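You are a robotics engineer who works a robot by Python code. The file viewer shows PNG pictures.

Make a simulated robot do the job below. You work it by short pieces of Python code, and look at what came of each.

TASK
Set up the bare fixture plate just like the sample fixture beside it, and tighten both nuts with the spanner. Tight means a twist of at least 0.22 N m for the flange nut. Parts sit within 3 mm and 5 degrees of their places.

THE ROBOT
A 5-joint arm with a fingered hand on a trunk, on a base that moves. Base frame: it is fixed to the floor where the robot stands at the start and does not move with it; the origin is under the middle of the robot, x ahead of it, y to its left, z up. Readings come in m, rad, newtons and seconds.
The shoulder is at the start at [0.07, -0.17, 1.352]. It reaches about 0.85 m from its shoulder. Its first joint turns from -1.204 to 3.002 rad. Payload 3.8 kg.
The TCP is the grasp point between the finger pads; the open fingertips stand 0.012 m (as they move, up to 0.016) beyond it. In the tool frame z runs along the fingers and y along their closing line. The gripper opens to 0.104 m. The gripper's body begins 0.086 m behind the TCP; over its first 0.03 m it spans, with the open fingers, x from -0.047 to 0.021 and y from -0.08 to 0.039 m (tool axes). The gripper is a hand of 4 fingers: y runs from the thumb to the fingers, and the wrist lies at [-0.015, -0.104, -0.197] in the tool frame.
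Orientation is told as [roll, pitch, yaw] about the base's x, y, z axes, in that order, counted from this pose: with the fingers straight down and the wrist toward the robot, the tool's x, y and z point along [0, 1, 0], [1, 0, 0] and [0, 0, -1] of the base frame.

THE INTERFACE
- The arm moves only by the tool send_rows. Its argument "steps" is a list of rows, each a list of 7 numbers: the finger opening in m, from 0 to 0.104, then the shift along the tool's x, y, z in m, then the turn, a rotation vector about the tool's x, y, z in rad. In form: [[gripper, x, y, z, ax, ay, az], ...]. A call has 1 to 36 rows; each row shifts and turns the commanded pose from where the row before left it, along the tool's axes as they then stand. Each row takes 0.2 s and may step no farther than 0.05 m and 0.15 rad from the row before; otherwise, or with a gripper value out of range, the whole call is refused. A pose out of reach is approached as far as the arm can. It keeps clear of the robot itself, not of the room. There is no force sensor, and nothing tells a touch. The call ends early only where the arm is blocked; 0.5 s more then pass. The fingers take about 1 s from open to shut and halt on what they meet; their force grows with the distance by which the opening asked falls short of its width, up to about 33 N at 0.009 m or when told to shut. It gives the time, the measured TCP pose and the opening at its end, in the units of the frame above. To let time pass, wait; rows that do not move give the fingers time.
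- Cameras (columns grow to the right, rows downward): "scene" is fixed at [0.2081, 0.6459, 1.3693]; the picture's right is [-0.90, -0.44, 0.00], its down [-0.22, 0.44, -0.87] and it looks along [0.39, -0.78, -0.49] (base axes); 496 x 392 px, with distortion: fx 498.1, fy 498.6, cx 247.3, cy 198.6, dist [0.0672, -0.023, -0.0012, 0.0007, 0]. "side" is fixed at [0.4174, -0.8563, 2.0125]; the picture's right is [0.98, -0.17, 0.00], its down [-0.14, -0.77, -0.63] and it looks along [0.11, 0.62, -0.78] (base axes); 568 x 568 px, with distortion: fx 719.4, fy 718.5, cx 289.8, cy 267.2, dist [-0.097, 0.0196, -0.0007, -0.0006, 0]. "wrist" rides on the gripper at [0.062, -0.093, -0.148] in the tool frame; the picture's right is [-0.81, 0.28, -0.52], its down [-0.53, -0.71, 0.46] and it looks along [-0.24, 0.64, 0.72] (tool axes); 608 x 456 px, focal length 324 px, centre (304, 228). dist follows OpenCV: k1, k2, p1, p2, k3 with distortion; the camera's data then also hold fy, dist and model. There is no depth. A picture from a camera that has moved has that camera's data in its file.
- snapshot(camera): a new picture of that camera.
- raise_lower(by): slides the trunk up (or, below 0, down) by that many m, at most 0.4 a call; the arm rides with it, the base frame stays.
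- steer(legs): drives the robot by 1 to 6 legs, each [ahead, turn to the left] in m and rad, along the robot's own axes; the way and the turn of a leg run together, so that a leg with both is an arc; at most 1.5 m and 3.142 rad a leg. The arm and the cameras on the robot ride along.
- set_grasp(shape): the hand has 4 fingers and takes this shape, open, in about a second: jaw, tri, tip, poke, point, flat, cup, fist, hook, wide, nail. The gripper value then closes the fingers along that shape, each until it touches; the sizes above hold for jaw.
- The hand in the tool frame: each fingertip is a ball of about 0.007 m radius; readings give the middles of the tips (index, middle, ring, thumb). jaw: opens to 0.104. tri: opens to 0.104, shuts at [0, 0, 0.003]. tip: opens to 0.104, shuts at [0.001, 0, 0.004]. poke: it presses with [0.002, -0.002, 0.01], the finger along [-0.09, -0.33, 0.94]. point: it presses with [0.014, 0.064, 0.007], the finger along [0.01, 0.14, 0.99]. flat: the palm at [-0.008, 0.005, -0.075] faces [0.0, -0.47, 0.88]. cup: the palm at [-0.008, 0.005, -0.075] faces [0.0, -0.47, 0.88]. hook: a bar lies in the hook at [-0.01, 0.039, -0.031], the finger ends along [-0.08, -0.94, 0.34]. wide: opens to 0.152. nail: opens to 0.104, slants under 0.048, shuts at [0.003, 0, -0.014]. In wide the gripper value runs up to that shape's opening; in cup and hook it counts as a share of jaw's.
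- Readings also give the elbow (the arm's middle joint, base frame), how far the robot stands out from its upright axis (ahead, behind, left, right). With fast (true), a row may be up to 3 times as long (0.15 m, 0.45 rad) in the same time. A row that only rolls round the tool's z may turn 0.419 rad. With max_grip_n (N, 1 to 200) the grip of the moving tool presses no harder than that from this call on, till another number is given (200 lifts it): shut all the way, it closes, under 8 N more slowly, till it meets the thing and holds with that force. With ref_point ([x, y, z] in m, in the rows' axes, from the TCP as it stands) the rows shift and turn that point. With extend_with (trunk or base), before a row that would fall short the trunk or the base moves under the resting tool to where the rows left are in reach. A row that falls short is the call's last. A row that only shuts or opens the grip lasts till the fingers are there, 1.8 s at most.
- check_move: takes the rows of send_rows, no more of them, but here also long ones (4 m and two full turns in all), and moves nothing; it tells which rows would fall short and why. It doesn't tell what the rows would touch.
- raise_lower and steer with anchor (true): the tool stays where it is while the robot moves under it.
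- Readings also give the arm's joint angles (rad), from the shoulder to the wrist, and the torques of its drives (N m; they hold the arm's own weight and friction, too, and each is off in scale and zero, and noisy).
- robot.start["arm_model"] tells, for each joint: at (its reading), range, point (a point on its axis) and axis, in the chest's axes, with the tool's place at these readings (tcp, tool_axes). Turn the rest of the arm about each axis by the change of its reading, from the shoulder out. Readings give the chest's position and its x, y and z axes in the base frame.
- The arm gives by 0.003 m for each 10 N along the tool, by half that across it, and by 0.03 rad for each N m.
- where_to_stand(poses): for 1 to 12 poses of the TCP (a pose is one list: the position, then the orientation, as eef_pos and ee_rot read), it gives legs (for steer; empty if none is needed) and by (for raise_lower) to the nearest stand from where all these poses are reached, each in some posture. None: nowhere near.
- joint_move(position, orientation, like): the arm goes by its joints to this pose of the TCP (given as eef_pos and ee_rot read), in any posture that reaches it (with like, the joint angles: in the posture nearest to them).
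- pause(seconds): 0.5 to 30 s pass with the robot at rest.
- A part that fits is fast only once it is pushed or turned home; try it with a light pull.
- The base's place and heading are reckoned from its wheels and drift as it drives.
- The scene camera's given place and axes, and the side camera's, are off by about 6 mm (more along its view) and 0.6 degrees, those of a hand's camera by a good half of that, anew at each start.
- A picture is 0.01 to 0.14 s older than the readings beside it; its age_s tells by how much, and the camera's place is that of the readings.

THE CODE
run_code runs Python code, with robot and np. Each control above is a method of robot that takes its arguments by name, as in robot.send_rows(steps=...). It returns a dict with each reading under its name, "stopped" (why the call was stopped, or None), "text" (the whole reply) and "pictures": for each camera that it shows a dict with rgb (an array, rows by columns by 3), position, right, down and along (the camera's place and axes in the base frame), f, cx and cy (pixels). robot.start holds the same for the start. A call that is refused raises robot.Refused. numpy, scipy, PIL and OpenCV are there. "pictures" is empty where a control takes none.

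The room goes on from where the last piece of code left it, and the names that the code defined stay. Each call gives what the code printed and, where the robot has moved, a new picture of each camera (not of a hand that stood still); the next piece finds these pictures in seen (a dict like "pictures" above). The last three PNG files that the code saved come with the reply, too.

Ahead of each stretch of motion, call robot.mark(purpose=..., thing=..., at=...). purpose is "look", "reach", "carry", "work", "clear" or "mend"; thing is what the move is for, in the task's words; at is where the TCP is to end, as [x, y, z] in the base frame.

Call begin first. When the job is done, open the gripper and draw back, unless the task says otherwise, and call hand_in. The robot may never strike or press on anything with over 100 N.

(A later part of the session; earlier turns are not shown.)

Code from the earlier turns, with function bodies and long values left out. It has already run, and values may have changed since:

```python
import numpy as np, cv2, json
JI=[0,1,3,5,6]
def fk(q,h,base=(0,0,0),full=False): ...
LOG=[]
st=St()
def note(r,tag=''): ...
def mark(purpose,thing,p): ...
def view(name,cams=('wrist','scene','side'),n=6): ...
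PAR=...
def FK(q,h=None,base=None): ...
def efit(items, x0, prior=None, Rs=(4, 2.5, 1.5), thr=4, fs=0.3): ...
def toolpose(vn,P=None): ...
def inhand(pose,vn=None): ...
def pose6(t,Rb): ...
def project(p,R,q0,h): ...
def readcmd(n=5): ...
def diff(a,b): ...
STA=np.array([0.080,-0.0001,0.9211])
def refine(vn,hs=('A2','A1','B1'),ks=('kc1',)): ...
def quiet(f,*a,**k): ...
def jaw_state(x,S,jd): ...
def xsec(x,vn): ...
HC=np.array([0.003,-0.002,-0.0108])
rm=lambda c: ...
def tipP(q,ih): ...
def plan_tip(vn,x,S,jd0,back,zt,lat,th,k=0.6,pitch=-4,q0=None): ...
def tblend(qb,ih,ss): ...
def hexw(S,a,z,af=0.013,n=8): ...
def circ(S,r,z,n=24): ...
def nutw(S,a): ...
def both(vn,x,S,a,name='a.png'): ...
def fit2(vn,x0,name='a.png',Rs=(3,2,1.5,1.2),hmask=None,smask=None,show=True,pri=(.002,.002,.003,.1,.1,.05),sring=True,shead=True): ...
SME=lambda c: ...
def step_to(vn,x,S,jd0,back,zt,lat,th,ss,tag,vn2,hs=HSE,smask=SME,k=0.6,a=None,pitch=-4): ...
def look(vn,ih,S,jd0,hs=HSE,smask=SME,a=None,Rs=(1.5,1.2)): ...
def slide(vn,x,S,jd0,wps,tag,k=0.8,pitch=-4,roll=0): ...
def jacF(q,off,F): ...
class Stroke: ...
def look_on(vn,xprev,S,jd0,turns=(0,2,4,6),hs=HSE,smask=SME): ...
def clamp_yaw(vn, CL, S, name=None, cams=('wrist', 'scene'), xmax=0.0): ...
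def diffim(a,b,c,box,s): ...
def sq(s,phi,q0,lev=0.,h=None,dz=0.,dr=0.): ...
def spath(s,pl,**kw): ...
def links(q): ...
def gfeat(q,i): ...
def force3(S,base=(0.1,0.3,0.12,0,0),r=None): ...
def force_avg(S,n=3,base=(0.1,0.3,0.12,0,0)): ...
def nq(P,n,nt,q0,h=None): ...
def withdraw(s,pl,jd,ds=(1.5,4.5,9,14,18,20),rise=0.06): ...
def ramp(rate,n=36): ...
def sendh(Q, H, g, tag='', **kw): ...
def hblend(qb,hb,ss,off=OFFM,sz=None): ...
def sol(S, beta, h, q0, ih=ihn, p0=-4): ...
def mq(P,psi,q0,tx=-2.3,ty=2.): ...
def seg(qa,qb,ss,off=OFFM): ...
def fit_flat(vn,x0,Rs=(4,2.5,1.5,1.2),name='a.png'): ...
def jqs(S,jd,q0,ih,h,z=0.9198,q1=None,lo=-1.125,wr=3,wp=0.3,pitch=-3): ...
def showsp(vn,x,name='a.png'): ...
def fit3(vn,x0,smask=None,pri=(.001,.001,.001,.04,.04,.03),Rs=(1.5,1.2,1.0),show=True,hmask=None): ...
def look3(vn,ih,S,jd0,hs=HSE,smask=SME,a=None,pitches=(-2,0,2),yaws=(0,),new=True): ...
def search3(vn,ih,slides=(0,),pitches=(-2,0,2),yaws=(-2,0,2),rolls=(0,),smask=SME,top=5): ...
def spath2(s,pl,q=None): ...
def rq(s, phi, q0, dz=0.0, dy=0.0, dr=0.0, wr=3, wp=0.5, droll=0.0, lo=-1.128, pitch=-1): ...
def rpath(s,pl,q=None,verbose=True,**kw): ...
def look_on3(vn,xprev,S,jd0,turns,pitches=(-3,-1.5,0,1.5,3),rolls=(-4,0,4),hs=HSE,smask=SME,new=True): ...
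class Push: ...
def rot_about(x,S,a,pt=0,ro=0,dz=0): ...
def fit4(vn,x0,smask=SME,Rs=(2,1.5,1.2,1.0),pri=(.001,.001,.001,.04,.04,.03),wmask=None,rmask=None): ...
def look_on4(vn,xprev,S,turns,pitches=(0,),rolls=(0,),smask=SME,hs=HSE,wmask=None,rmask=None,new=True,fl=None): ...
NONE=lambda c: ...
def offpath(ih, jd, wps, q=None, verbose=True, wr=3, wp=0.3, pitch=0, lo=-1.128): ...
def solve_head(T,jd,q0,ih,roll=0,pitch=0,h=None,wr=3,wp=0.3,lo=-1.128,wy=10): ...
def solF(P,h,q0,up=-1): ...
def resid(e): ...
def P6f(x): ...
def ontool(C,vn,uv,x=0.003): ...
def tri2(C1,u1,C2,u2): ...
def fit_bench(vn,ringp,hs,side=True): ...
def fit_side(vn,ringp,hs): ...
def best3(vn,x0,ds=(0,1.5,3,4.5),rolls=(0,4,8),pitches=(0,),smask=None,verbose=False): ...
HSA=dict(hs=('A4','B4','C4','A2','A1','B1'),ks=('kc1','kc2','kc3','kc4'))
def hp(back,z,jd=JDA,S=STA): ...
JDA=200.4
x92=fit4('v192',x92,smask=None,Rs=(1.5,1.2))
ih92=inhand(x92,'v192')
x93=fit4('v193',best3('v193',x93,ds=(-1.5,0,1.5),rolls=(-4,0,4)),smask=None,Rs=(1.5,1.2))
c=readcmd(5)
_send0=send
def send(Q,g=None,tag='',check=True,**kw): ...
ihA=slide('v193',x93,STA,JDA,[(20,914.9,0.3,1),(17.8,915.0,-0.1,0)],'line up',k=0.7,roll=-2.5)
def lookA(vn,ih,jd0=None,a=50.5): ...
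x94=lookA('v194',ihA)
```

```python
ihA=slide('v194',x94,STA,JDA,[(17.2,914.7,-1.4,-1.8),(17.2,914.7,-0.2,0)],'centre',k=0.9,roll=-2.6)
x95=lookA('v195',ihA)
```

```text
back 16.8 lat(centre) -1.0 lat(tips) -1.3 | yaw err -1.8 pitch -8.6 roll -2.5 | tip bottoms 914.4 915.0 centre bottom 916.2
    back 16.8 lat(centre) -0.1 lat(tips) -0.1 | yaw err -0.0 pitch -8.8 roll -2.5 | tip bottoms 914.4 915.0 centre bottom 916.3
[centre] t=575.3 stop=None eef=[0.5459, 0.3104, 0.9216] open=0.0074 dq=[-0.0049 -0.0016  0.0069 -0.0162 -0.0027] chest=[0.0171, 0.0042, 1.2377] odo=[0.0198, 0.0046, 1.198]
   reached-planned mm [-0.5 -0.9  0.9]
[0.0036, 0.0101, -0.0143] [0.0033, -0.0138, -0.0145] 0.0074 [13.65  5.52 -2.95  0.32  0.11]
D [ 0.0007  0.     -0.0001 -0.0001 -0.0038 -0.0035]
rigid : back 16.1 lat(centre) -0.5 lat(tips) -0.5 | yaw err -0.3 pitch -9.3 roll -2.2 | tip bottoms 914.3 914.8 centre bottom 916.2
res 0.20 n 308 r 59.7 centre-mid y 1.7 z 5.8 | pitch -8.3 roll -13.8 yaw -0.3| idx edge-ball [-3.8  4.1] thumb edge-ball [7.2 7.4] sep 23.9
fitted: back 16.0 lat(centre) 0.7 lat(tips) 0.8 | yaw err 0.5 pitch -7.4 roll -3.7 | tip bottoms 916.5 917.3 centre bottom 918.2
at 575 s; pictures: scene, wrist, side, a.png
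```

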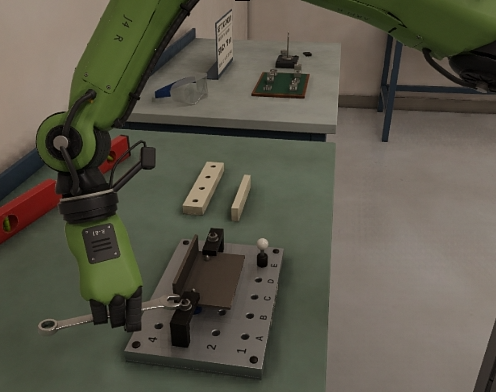

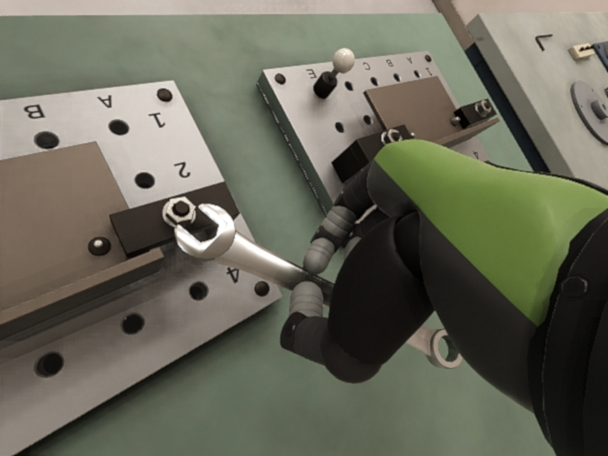

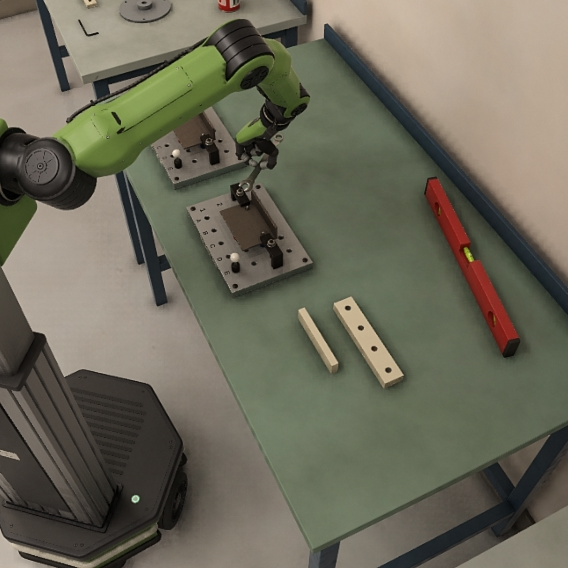

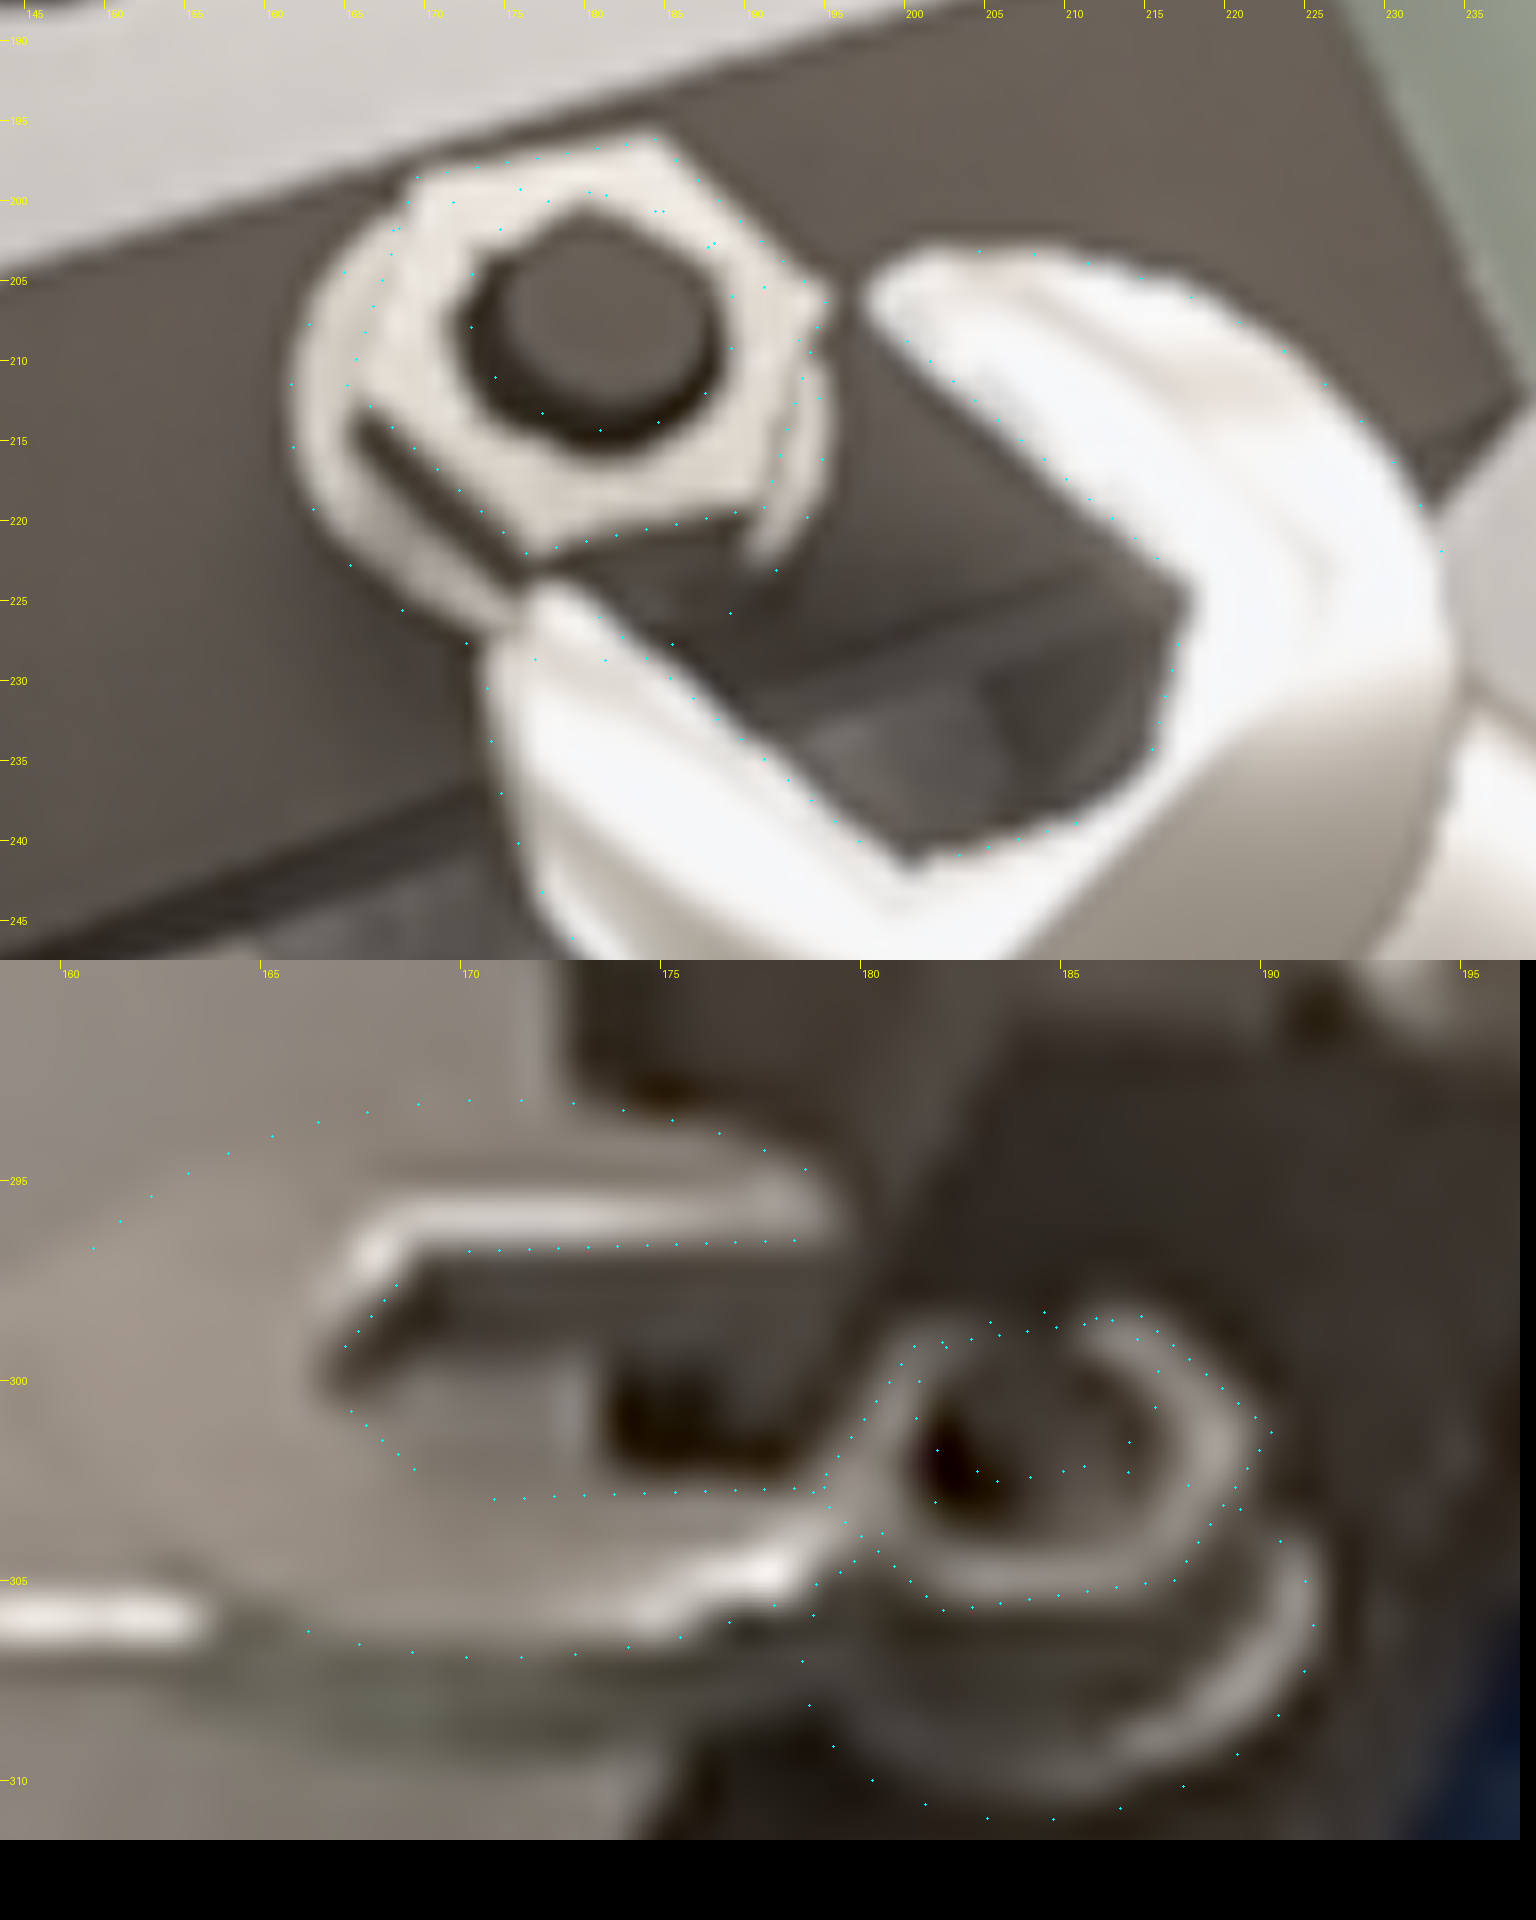

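```python
ihA=slide('v195',x95,STA,JDA,[(17.0,915.6,-0.6,0),(16.6,915.1,-1.2,0),(15.4,915.0,-1.2,0)],'tips to hex',k=1.0,roll=-3)
x96=lookA('v196',ihA)
```

```text
back 16.7 lat(centre) -0.5 lat(tips) -0.5 | yaw err -0.0 pitch -6.7 roll -2.9 | tip bottoms 915.3 915.9 centre bottom 916.8
    back 16.3 lat(centre) -1.1 lat(tips) -1.1 | yaw err -0.0 pitch -6.8 roll -2.9 | tip bottoms 914.8 915.4 centre bottom 916.3
    back 15.1 lat(centre) -1.1 lat(tips) -1.1 | yaw err -0.0 pitch -6.5 roll -2.9 | tip bottoms 914.7 915.3 centre bottom 916.2
[tips to hex] t=576.4 stop=None eef=[0.5455, 0.3098, 0.9187] open=0.0074 dq=[ 0.0055  0.0022 -0.0039  0.0129  0.0014] chest=[0.0161, 0.0044, 1.2351] odo=[0.0198, 0.0046, 1.198]
   reached-planned mm [0.  1.3 0.8]
[0.0036, 0.0101, -0.0143] [0.0033, -0.0138, -0.0145] 0.0074 [13.28  5.94 -3.19  0.33  0.09]
D [ 0.0007  0.     -0.0006  0.0003 -0.004  -0.0028]
rigid : back 15.2 lat(centre) -1.3 lat(tips) -1.3 | yaw err 0.1 pitch -6.6 roll -3.0 | tip bottoms 915.7 916.4 centre bottom 917.2
res 0.24 n 308 r 59.6 centre-mid y 0.8 z 6.8 | pitch -7.6 roll -14.4 yaw 0.6| idx edge-ball [-4.8  5.1] thumb edge-ball [6.4 8.5] sep 23.9
fitted: back 15.1 lat(centre) -1.3 lat(tips) -1.5 | yaw err -1.0 pitch -5.9 roll -3.4 | tip bottoms 915.5 916.3 centre bottom 917.0
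at 576 s; pictures: scene, wrist, side, a.png
```

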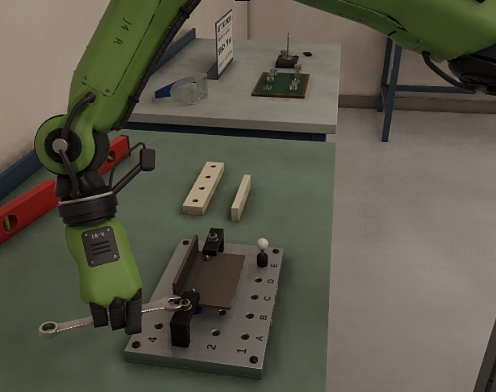

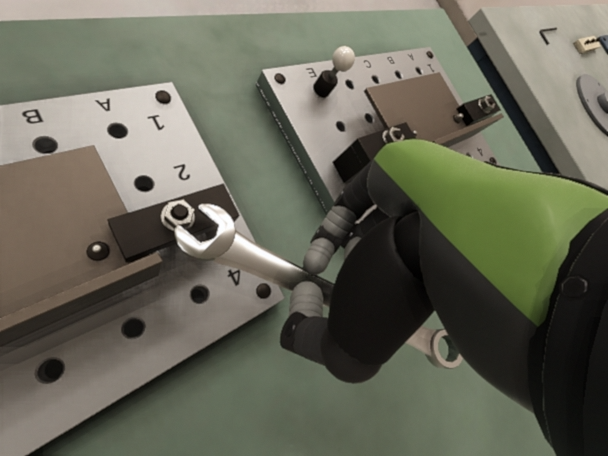

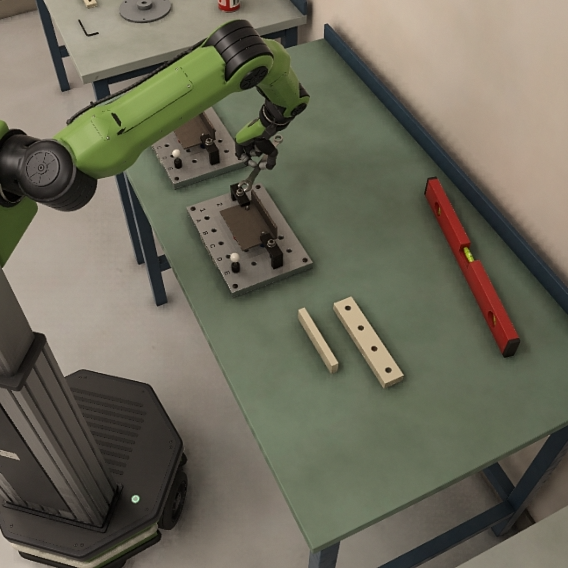

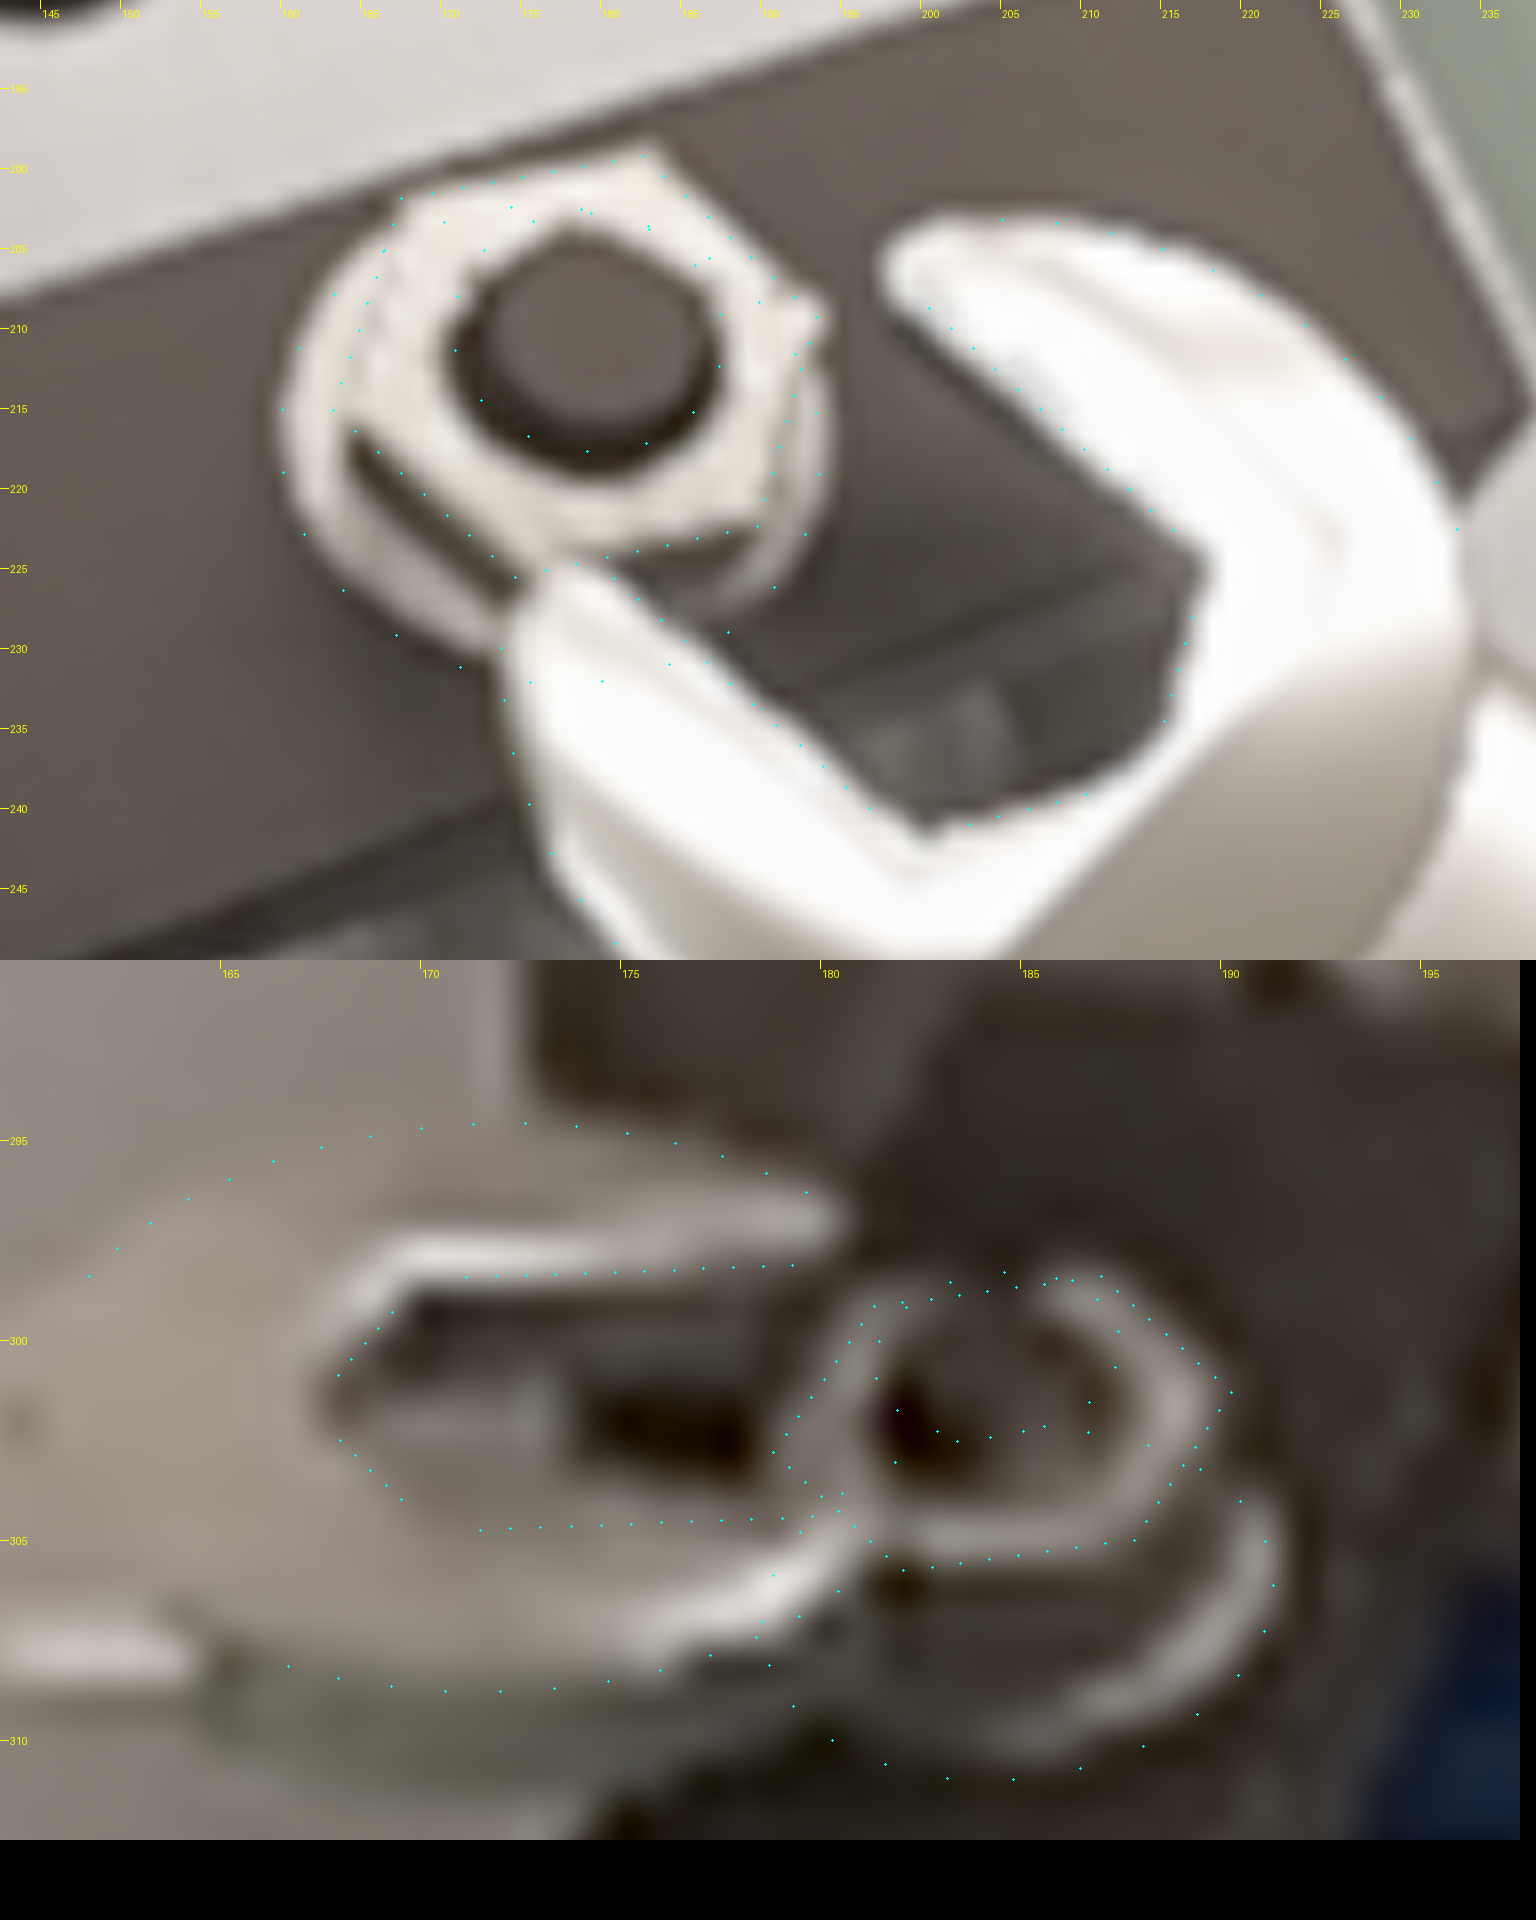

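```python
ihA=slide('v196',x96,STA,JDA,[(14.9,915.0,-0.5,-0.3),(13.6,914.7,0,0),(11.2,914.3,0,0)],'jaw on A',k=1.0,roll=-3.4)
x97=lookA('v197',ihA)
```

```text
back 14.7 lat(centre) -0.3 lat(tips) -0.4 | yaw err -0.3 pitch -5.9 roll -3.4 | tip bottoms 914.6 915.4 centre bottom 916.0
    back 13.4 lat(centre) 0.1 lat(tips) 0.1 | yaw err -0.0 pitch -5.7 roll -3.4 | tip bottoms 914.3 915.1 centre bottom 915.7
    back 11.0 lat(centre) 0.1 lat(tips) 0.1 | yaw err -0.0 pitch -5.3 roll -3.4 | tip bottoms 913.9 914.7 centre bottom 915.2
[jaw on A] t=577.2 stop=None eef=[0.5432, 0.3067, 0.917] open=0.0074 dq=[ 0.0032 -0.0044  0.0004  0.0022  0.0008] chest=[0.0161, 0.0045, 1.2351] odo=[0.0198, 0.0046, 1.198]
   reached-planned mm [ 0.  -0.4  0.8]
[0.0036, 0.0101, -0.0143] [0.0033, -0.0138, -0.0145] 0.0074 [13.03  6.39 -2.91  0.34  0.08]
D [ 0.0006  0.0002 -0.0006 -0.0005 -0.0042 -0.0027]
rigid : back 11.1 lat(centre) 0.3 lat(tips) 0.2 | yaw err -0.4 pitch -5.4 roll -3.5 | tip bottoms 913.1 913.9 centre bottom 914.5
res 0.23 n 310 r 59.6 centre-mid y 1.0 z 6.8 | pitch -7.2 roll -14.5 yaw 0.9| idx edge-ball [-4.5  5.1] thumb edge-ball [6.6 8.6] sep 23.9
fitted: back 10.9 lat(centre) -0.3 lat(tips) -0.4 | yaw err -0.7 pitch -5.1 roll -3.5 | tip bottoms 913.4 914.2 centre bottom 914.7
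at 577 s; pictures: scene, wrist, side, a.png
```

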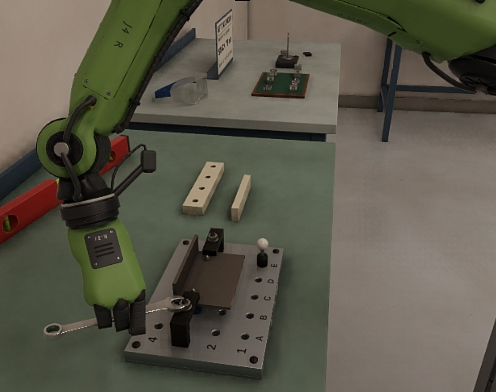

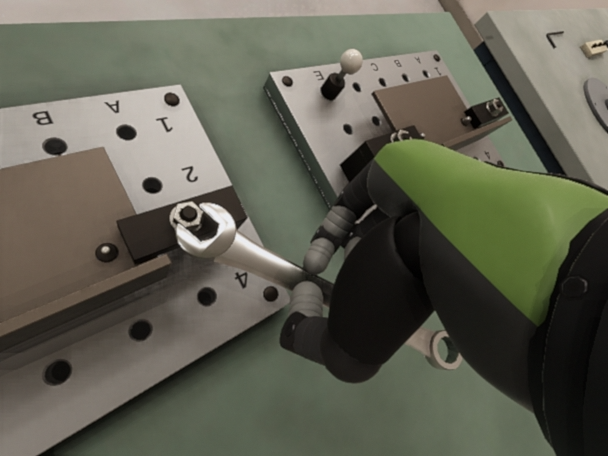

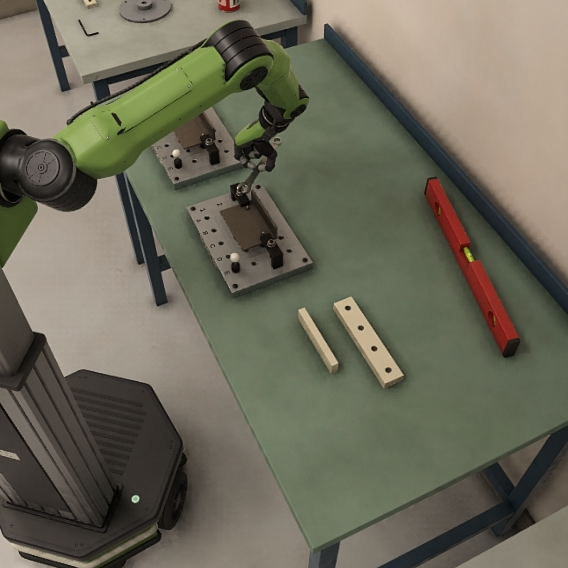

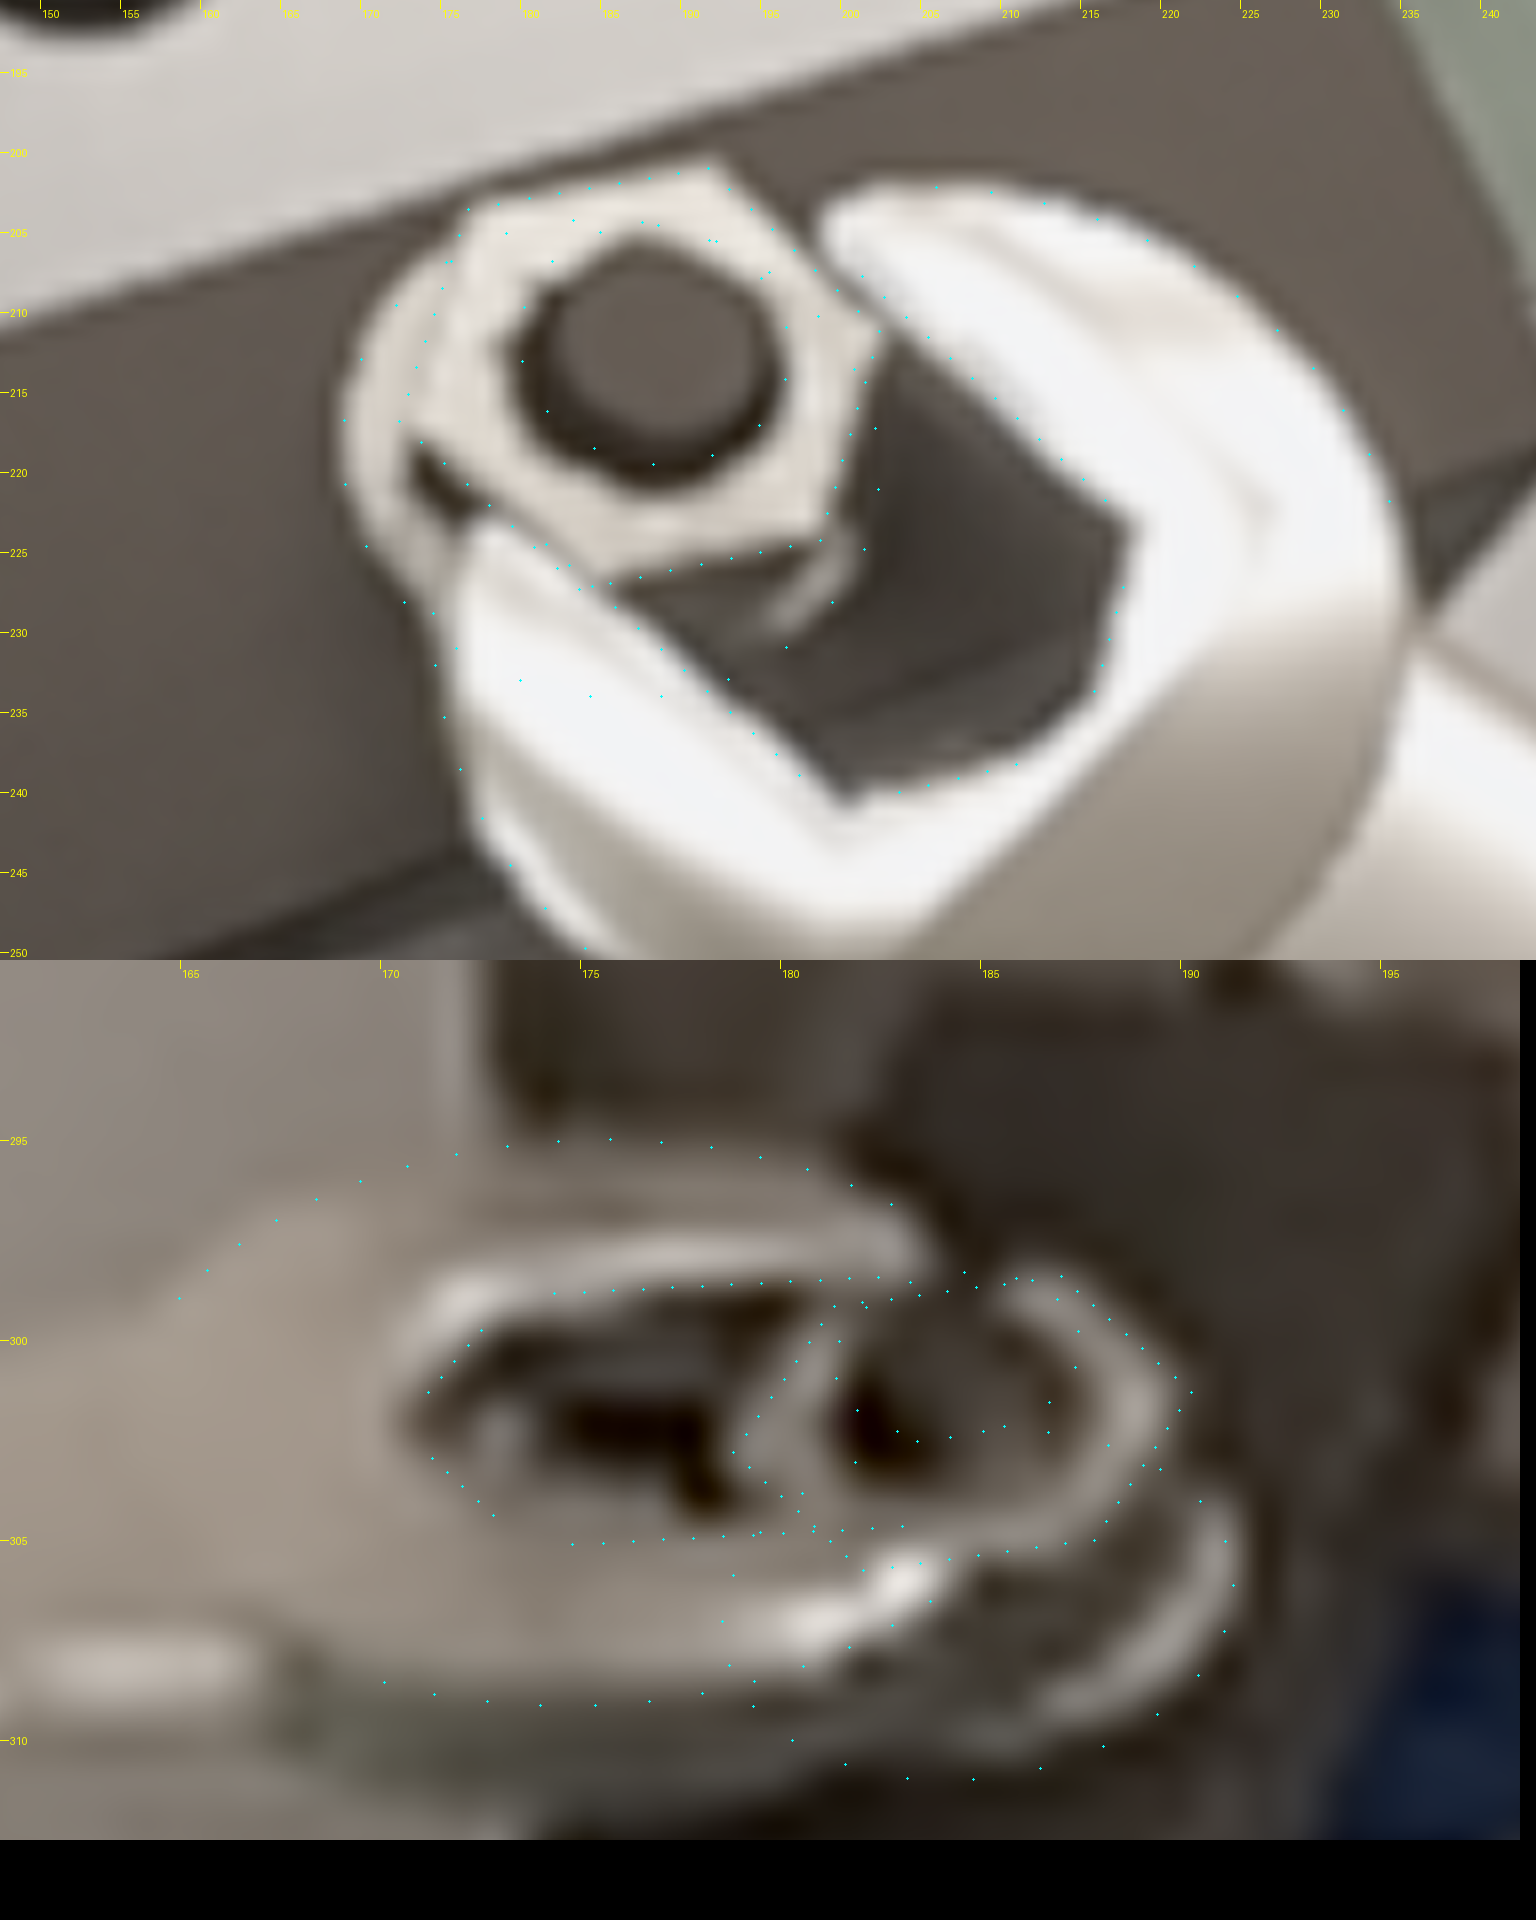

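```python
ihA=slide('v197',x97,STA,JDA,[(8.5,913.7,-0.2,0),(5,913.3,-0.1,0),(2.3,912.8,0,0),(1.0,912.6,0,0)],'jaw home A',k=1.0,roll=-5)
x98=lookA('v198',ihA)
```

```text
back 8.3 lat(centre) -0.1 lat(tips) -0.1 | yaw err -0.0 pitch -5.8 roll -5.0 | tip bottoms 913.1 914.3 centre bottom 914.7
    back 4.8 lat(centre) 0.0 lat(tips) 0.0 | yaw err -0.0 pitch -5.1 roll -5.0 | tip bottoms 912.7 913.9 centre bottom 914.2
    back 2.1 lat(centre) 0.1 lat(tips) 0.1 | yaw err -0.0 pitch -4.6 roll -5.0 | tip bottoms 912.2 913.4 centre bottom 913.6
    back 0.8 lat(centre) 0.1 lat(tips) 0.1 | yaw err -0.0 pitch -4.4 roll -5.0 | tip bottoms 912.0 913.2 centre bottom 913.4
[jaw home A] t=578.5 stop=None eef=[0.534, 0.3012, 0.9141] open=0.0074 dq=[ 0.0021 -0.0024 -0.0009  0.003   0.005 ] chest=[0.0164, 0.0047, 1.235] odo=[0.0198, 0.0046, 1.198]
   reached-planned mm [ 0.  -0.2  0.7]
[0.0038, 0.0098, -0.0135] [0.0033, -0.0138, -0.0145] 0.0074 [13.    6.11 -3.02  0.43  0.05]
D [ 0.0006  0.0004 -0.0006  0.     -0.0046 -0.0018]
rigid : back 0.9 lat(centre) -0.2 lat(tips) -0.3 | yaw err -0.4 pitch -4.5 roll -5.0 | tip bottoms 912.0 913.1 centre bottom 913.4
res 0.22 n 310 r 59.2 centre-mid y 1.0 z 6.6 | pitch -6.4 roll -12.9 yaw 0.9| idx edge-ball [-4.4  4.6] thumb edge-ball [6.3 8.5] sep 23.6
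fitted: back 1.1 lat(centre) -0.1 lat(tips) -0.2 | yaw err -0.6 pitch -4.1 roll -3.2 | tip bottoms 913.1 913.8 centre bottom 914.2
at 578 s; pictures: scene, wrist, side, a.png
```

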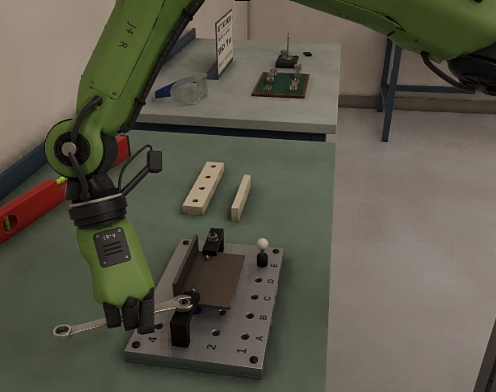

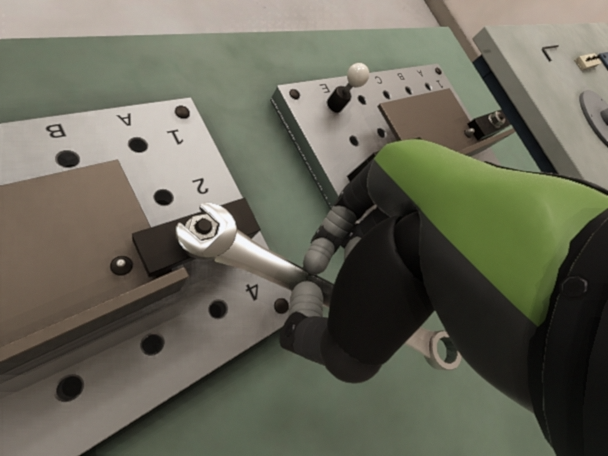

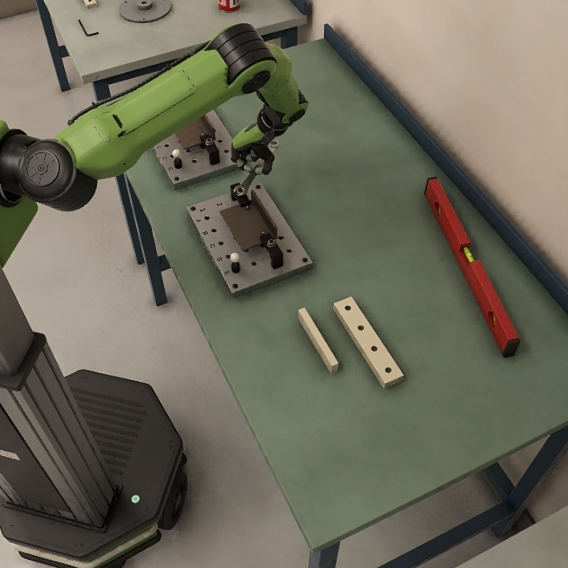

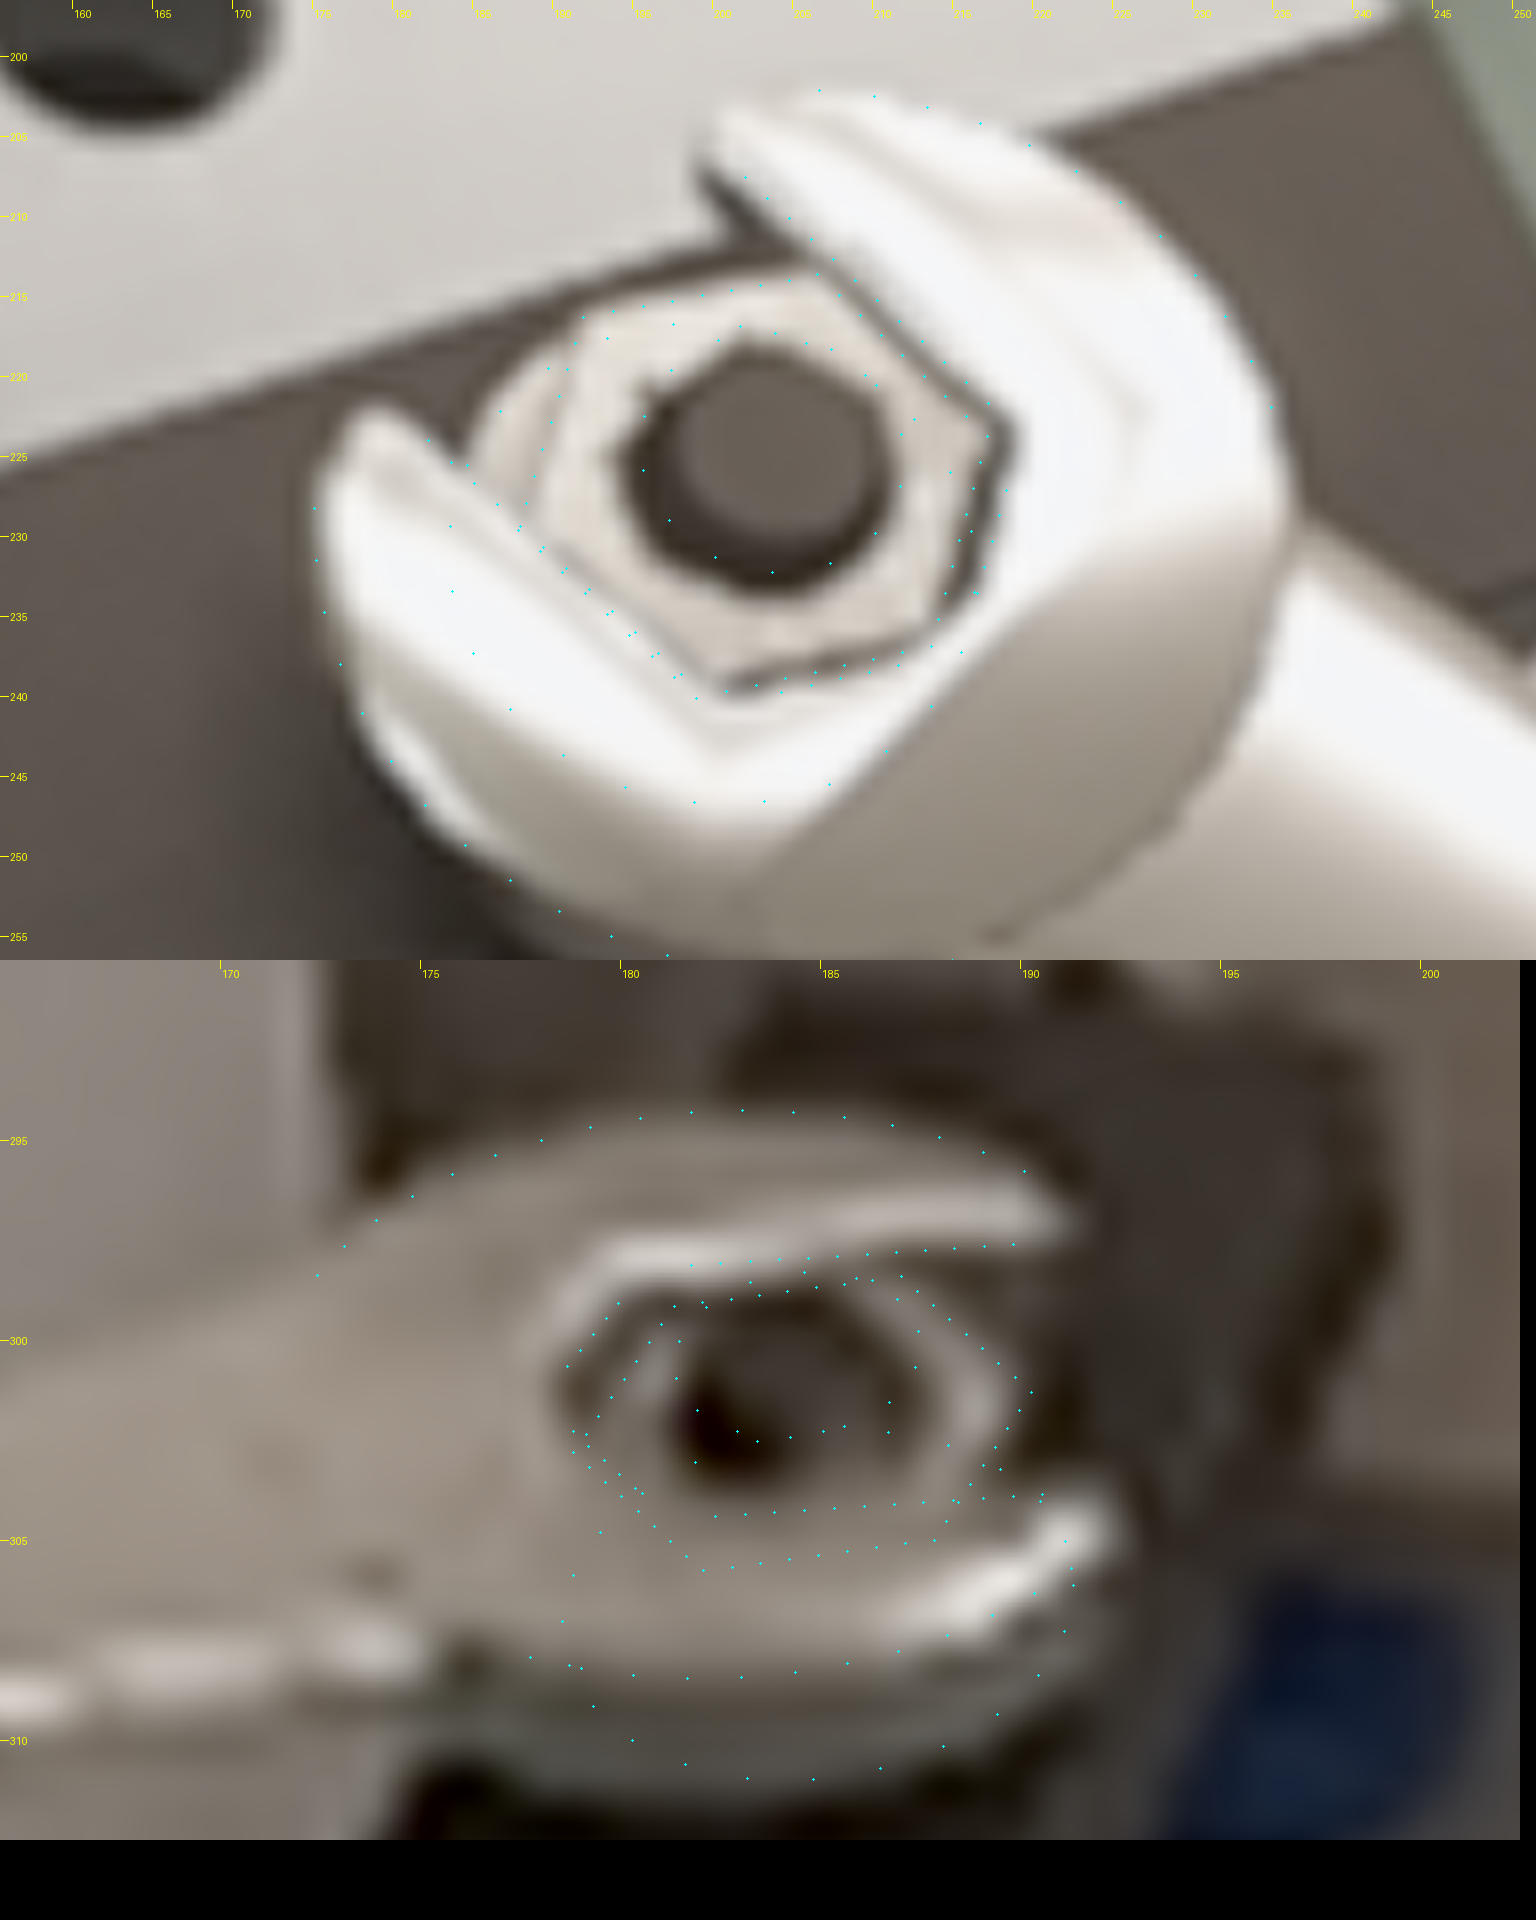

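```python
sA=Stroke('v198',x98,STA); print([k for k in sA.__dict__])
def rpath2(s,pl,q=None,verbose=True,**kw):
    q=st.q if q is None else q; Q=[]
    for phi,dz,dy,dr,dro in pl:
        q=rq(s,phi,q,dz,dy,dr,droll=dro,**kw); Q.append(q); p,R=FK(q)
        if verbose: print((phi,dz,dy,dr,dro),q.round(3),'pitch,roll',rq.a[1:].round(1),'pinch z %.1f'%((p+R@HC)[2]*1000))
    return np.array(Q)
Qall=rpath2(sA,[(1,0,0,0,-2),(2,0,0,0,-4),(8,0,0,0,-7),(15,0,0,0,-9),(25,0,0,0,-9),(35,0,0,0,-9),(42,0,0,0,-9),(50,0,0,0,-9),(60,0,0,0,-9)])
mark('work','tighten the nut at A3 with the spanner',FK(Qall[6])[0])
send(Qall[:2],0.0,tag='A take up')
def hold(n=5):
    T=[resid(st.r)]
    for i in range(n):
        r=robot.send_rows(steps=[[float(st.g),0,0,0,0,0,0]]); quiet(note,r,'hold'); T.append(resid(r))
    st.h=st.r['chest position'][2]; st.q=project(*st.cmd,st.q,st.h)
    T=np.array(T); print('resid mean',T.mean(0).round(2),'sd',T.std(0).round(2)); return T
TA={}; TA[0]=hold(7)
x99=lookA('v199',inhand(x98,'v198'))
```

```text
['S', 'ih', 'P', 'n', 'nt', 'phi', 'q0', 'tau0', 'x0', 'vn0', 'Pm', 'C', 'r', 'R0']
(1, 0, 0, 0, -2) [-0.95   2.308  1.547  0.667  1.18 ] pitch,roll [-5.3 -5.1] pinch z 927.3
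(2, 0, 0, 0, -4) [-0.924  2.269  1.57   0.64   1.159] pitch,roll [-6.6 -7.1] pinch z 929.1
(8, 0, 0, 0, -7) [-0.889  2.192  1.591  0.603  1.193] pitch,roll [ -6.5 -10.1] pinch z 929.8
(15, 0, 0, 0, -9) [-0.868  2.126  1.594  0.58   1.262] pitch,roll [ -4.6 -12.2] pinch z 928.3
(25, 0, 0, 0, -9) [-0.866  2.069  1.577  0.571  1.405] pitch,roll [  0.3 -12.2] pinch z 923.4
(35, 0, 0, 0, -9) [-0.856  1.995  1.568  0.561  1.539] pitch,roll [  5.8 -12.2] pinch z 917.9
(42, 0, 0, 0, -9) [-0.843  1.93   1.565  0.552  1.625] pitch,roll [ 10.  -12.2] pinch z 913.6
(50, 0, 0, 0, -9) [-0.821  1.84   1.566  0.541  1.716] pitch,roll [ 15.6 -12.1] pinch z 908.1
(60, 0, 0, 0, -9) [-0.778  1.695  1.569  0.529  1.813] pitch,roll [ 24.  -11.8] pinch z 900.0
[A take up] t=579.2 stop=None eef=[0.5353, 0.2992, 0.918] open=0.0074 dq=[-0.0009  0.0028 -0.0065  0.0086  0.0033] chest=[0.0161, 0.0041, 1.2351] odo=[0.0198, 0.0046, 1.198]
   reached-planned mm [ 0.9 -0.   1.1]
resid mean [ 0.03  0.41 -0.47  0.02 -0.01] sd [0.21 0.22 0.18 0.09 0.02]
D [-0.0002 -0.0001 -0.0016  0.0012 -0.0033 -0.0034]
rigid : back 1.2 lat(centre) -0.1 lat(tips) -0.5 | yaw err -2.2 pitch -6.6 roll -7.0 | tip bottoms 912.1 913.7 centre bottom 914.1
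res 0.22 n 307 r 59.7 centre-mid y 0.7 z 6.7 | pitch -6.8 roll -8.7 yaw 0.8| idx edge-ball [-4.4  4.4] thumb edge-ball [5.8 9. ] sep 23.4
fitted: back 1.5 lat(centre) 0.0 lat(tips) -0.3 | yaw err -2.1 pitch -8.1 roll -3.0 | tip bottoms 912.4 913.1 centre bottom 914.2
at 581 s; pictures: scene, wrist, side, a.png
```

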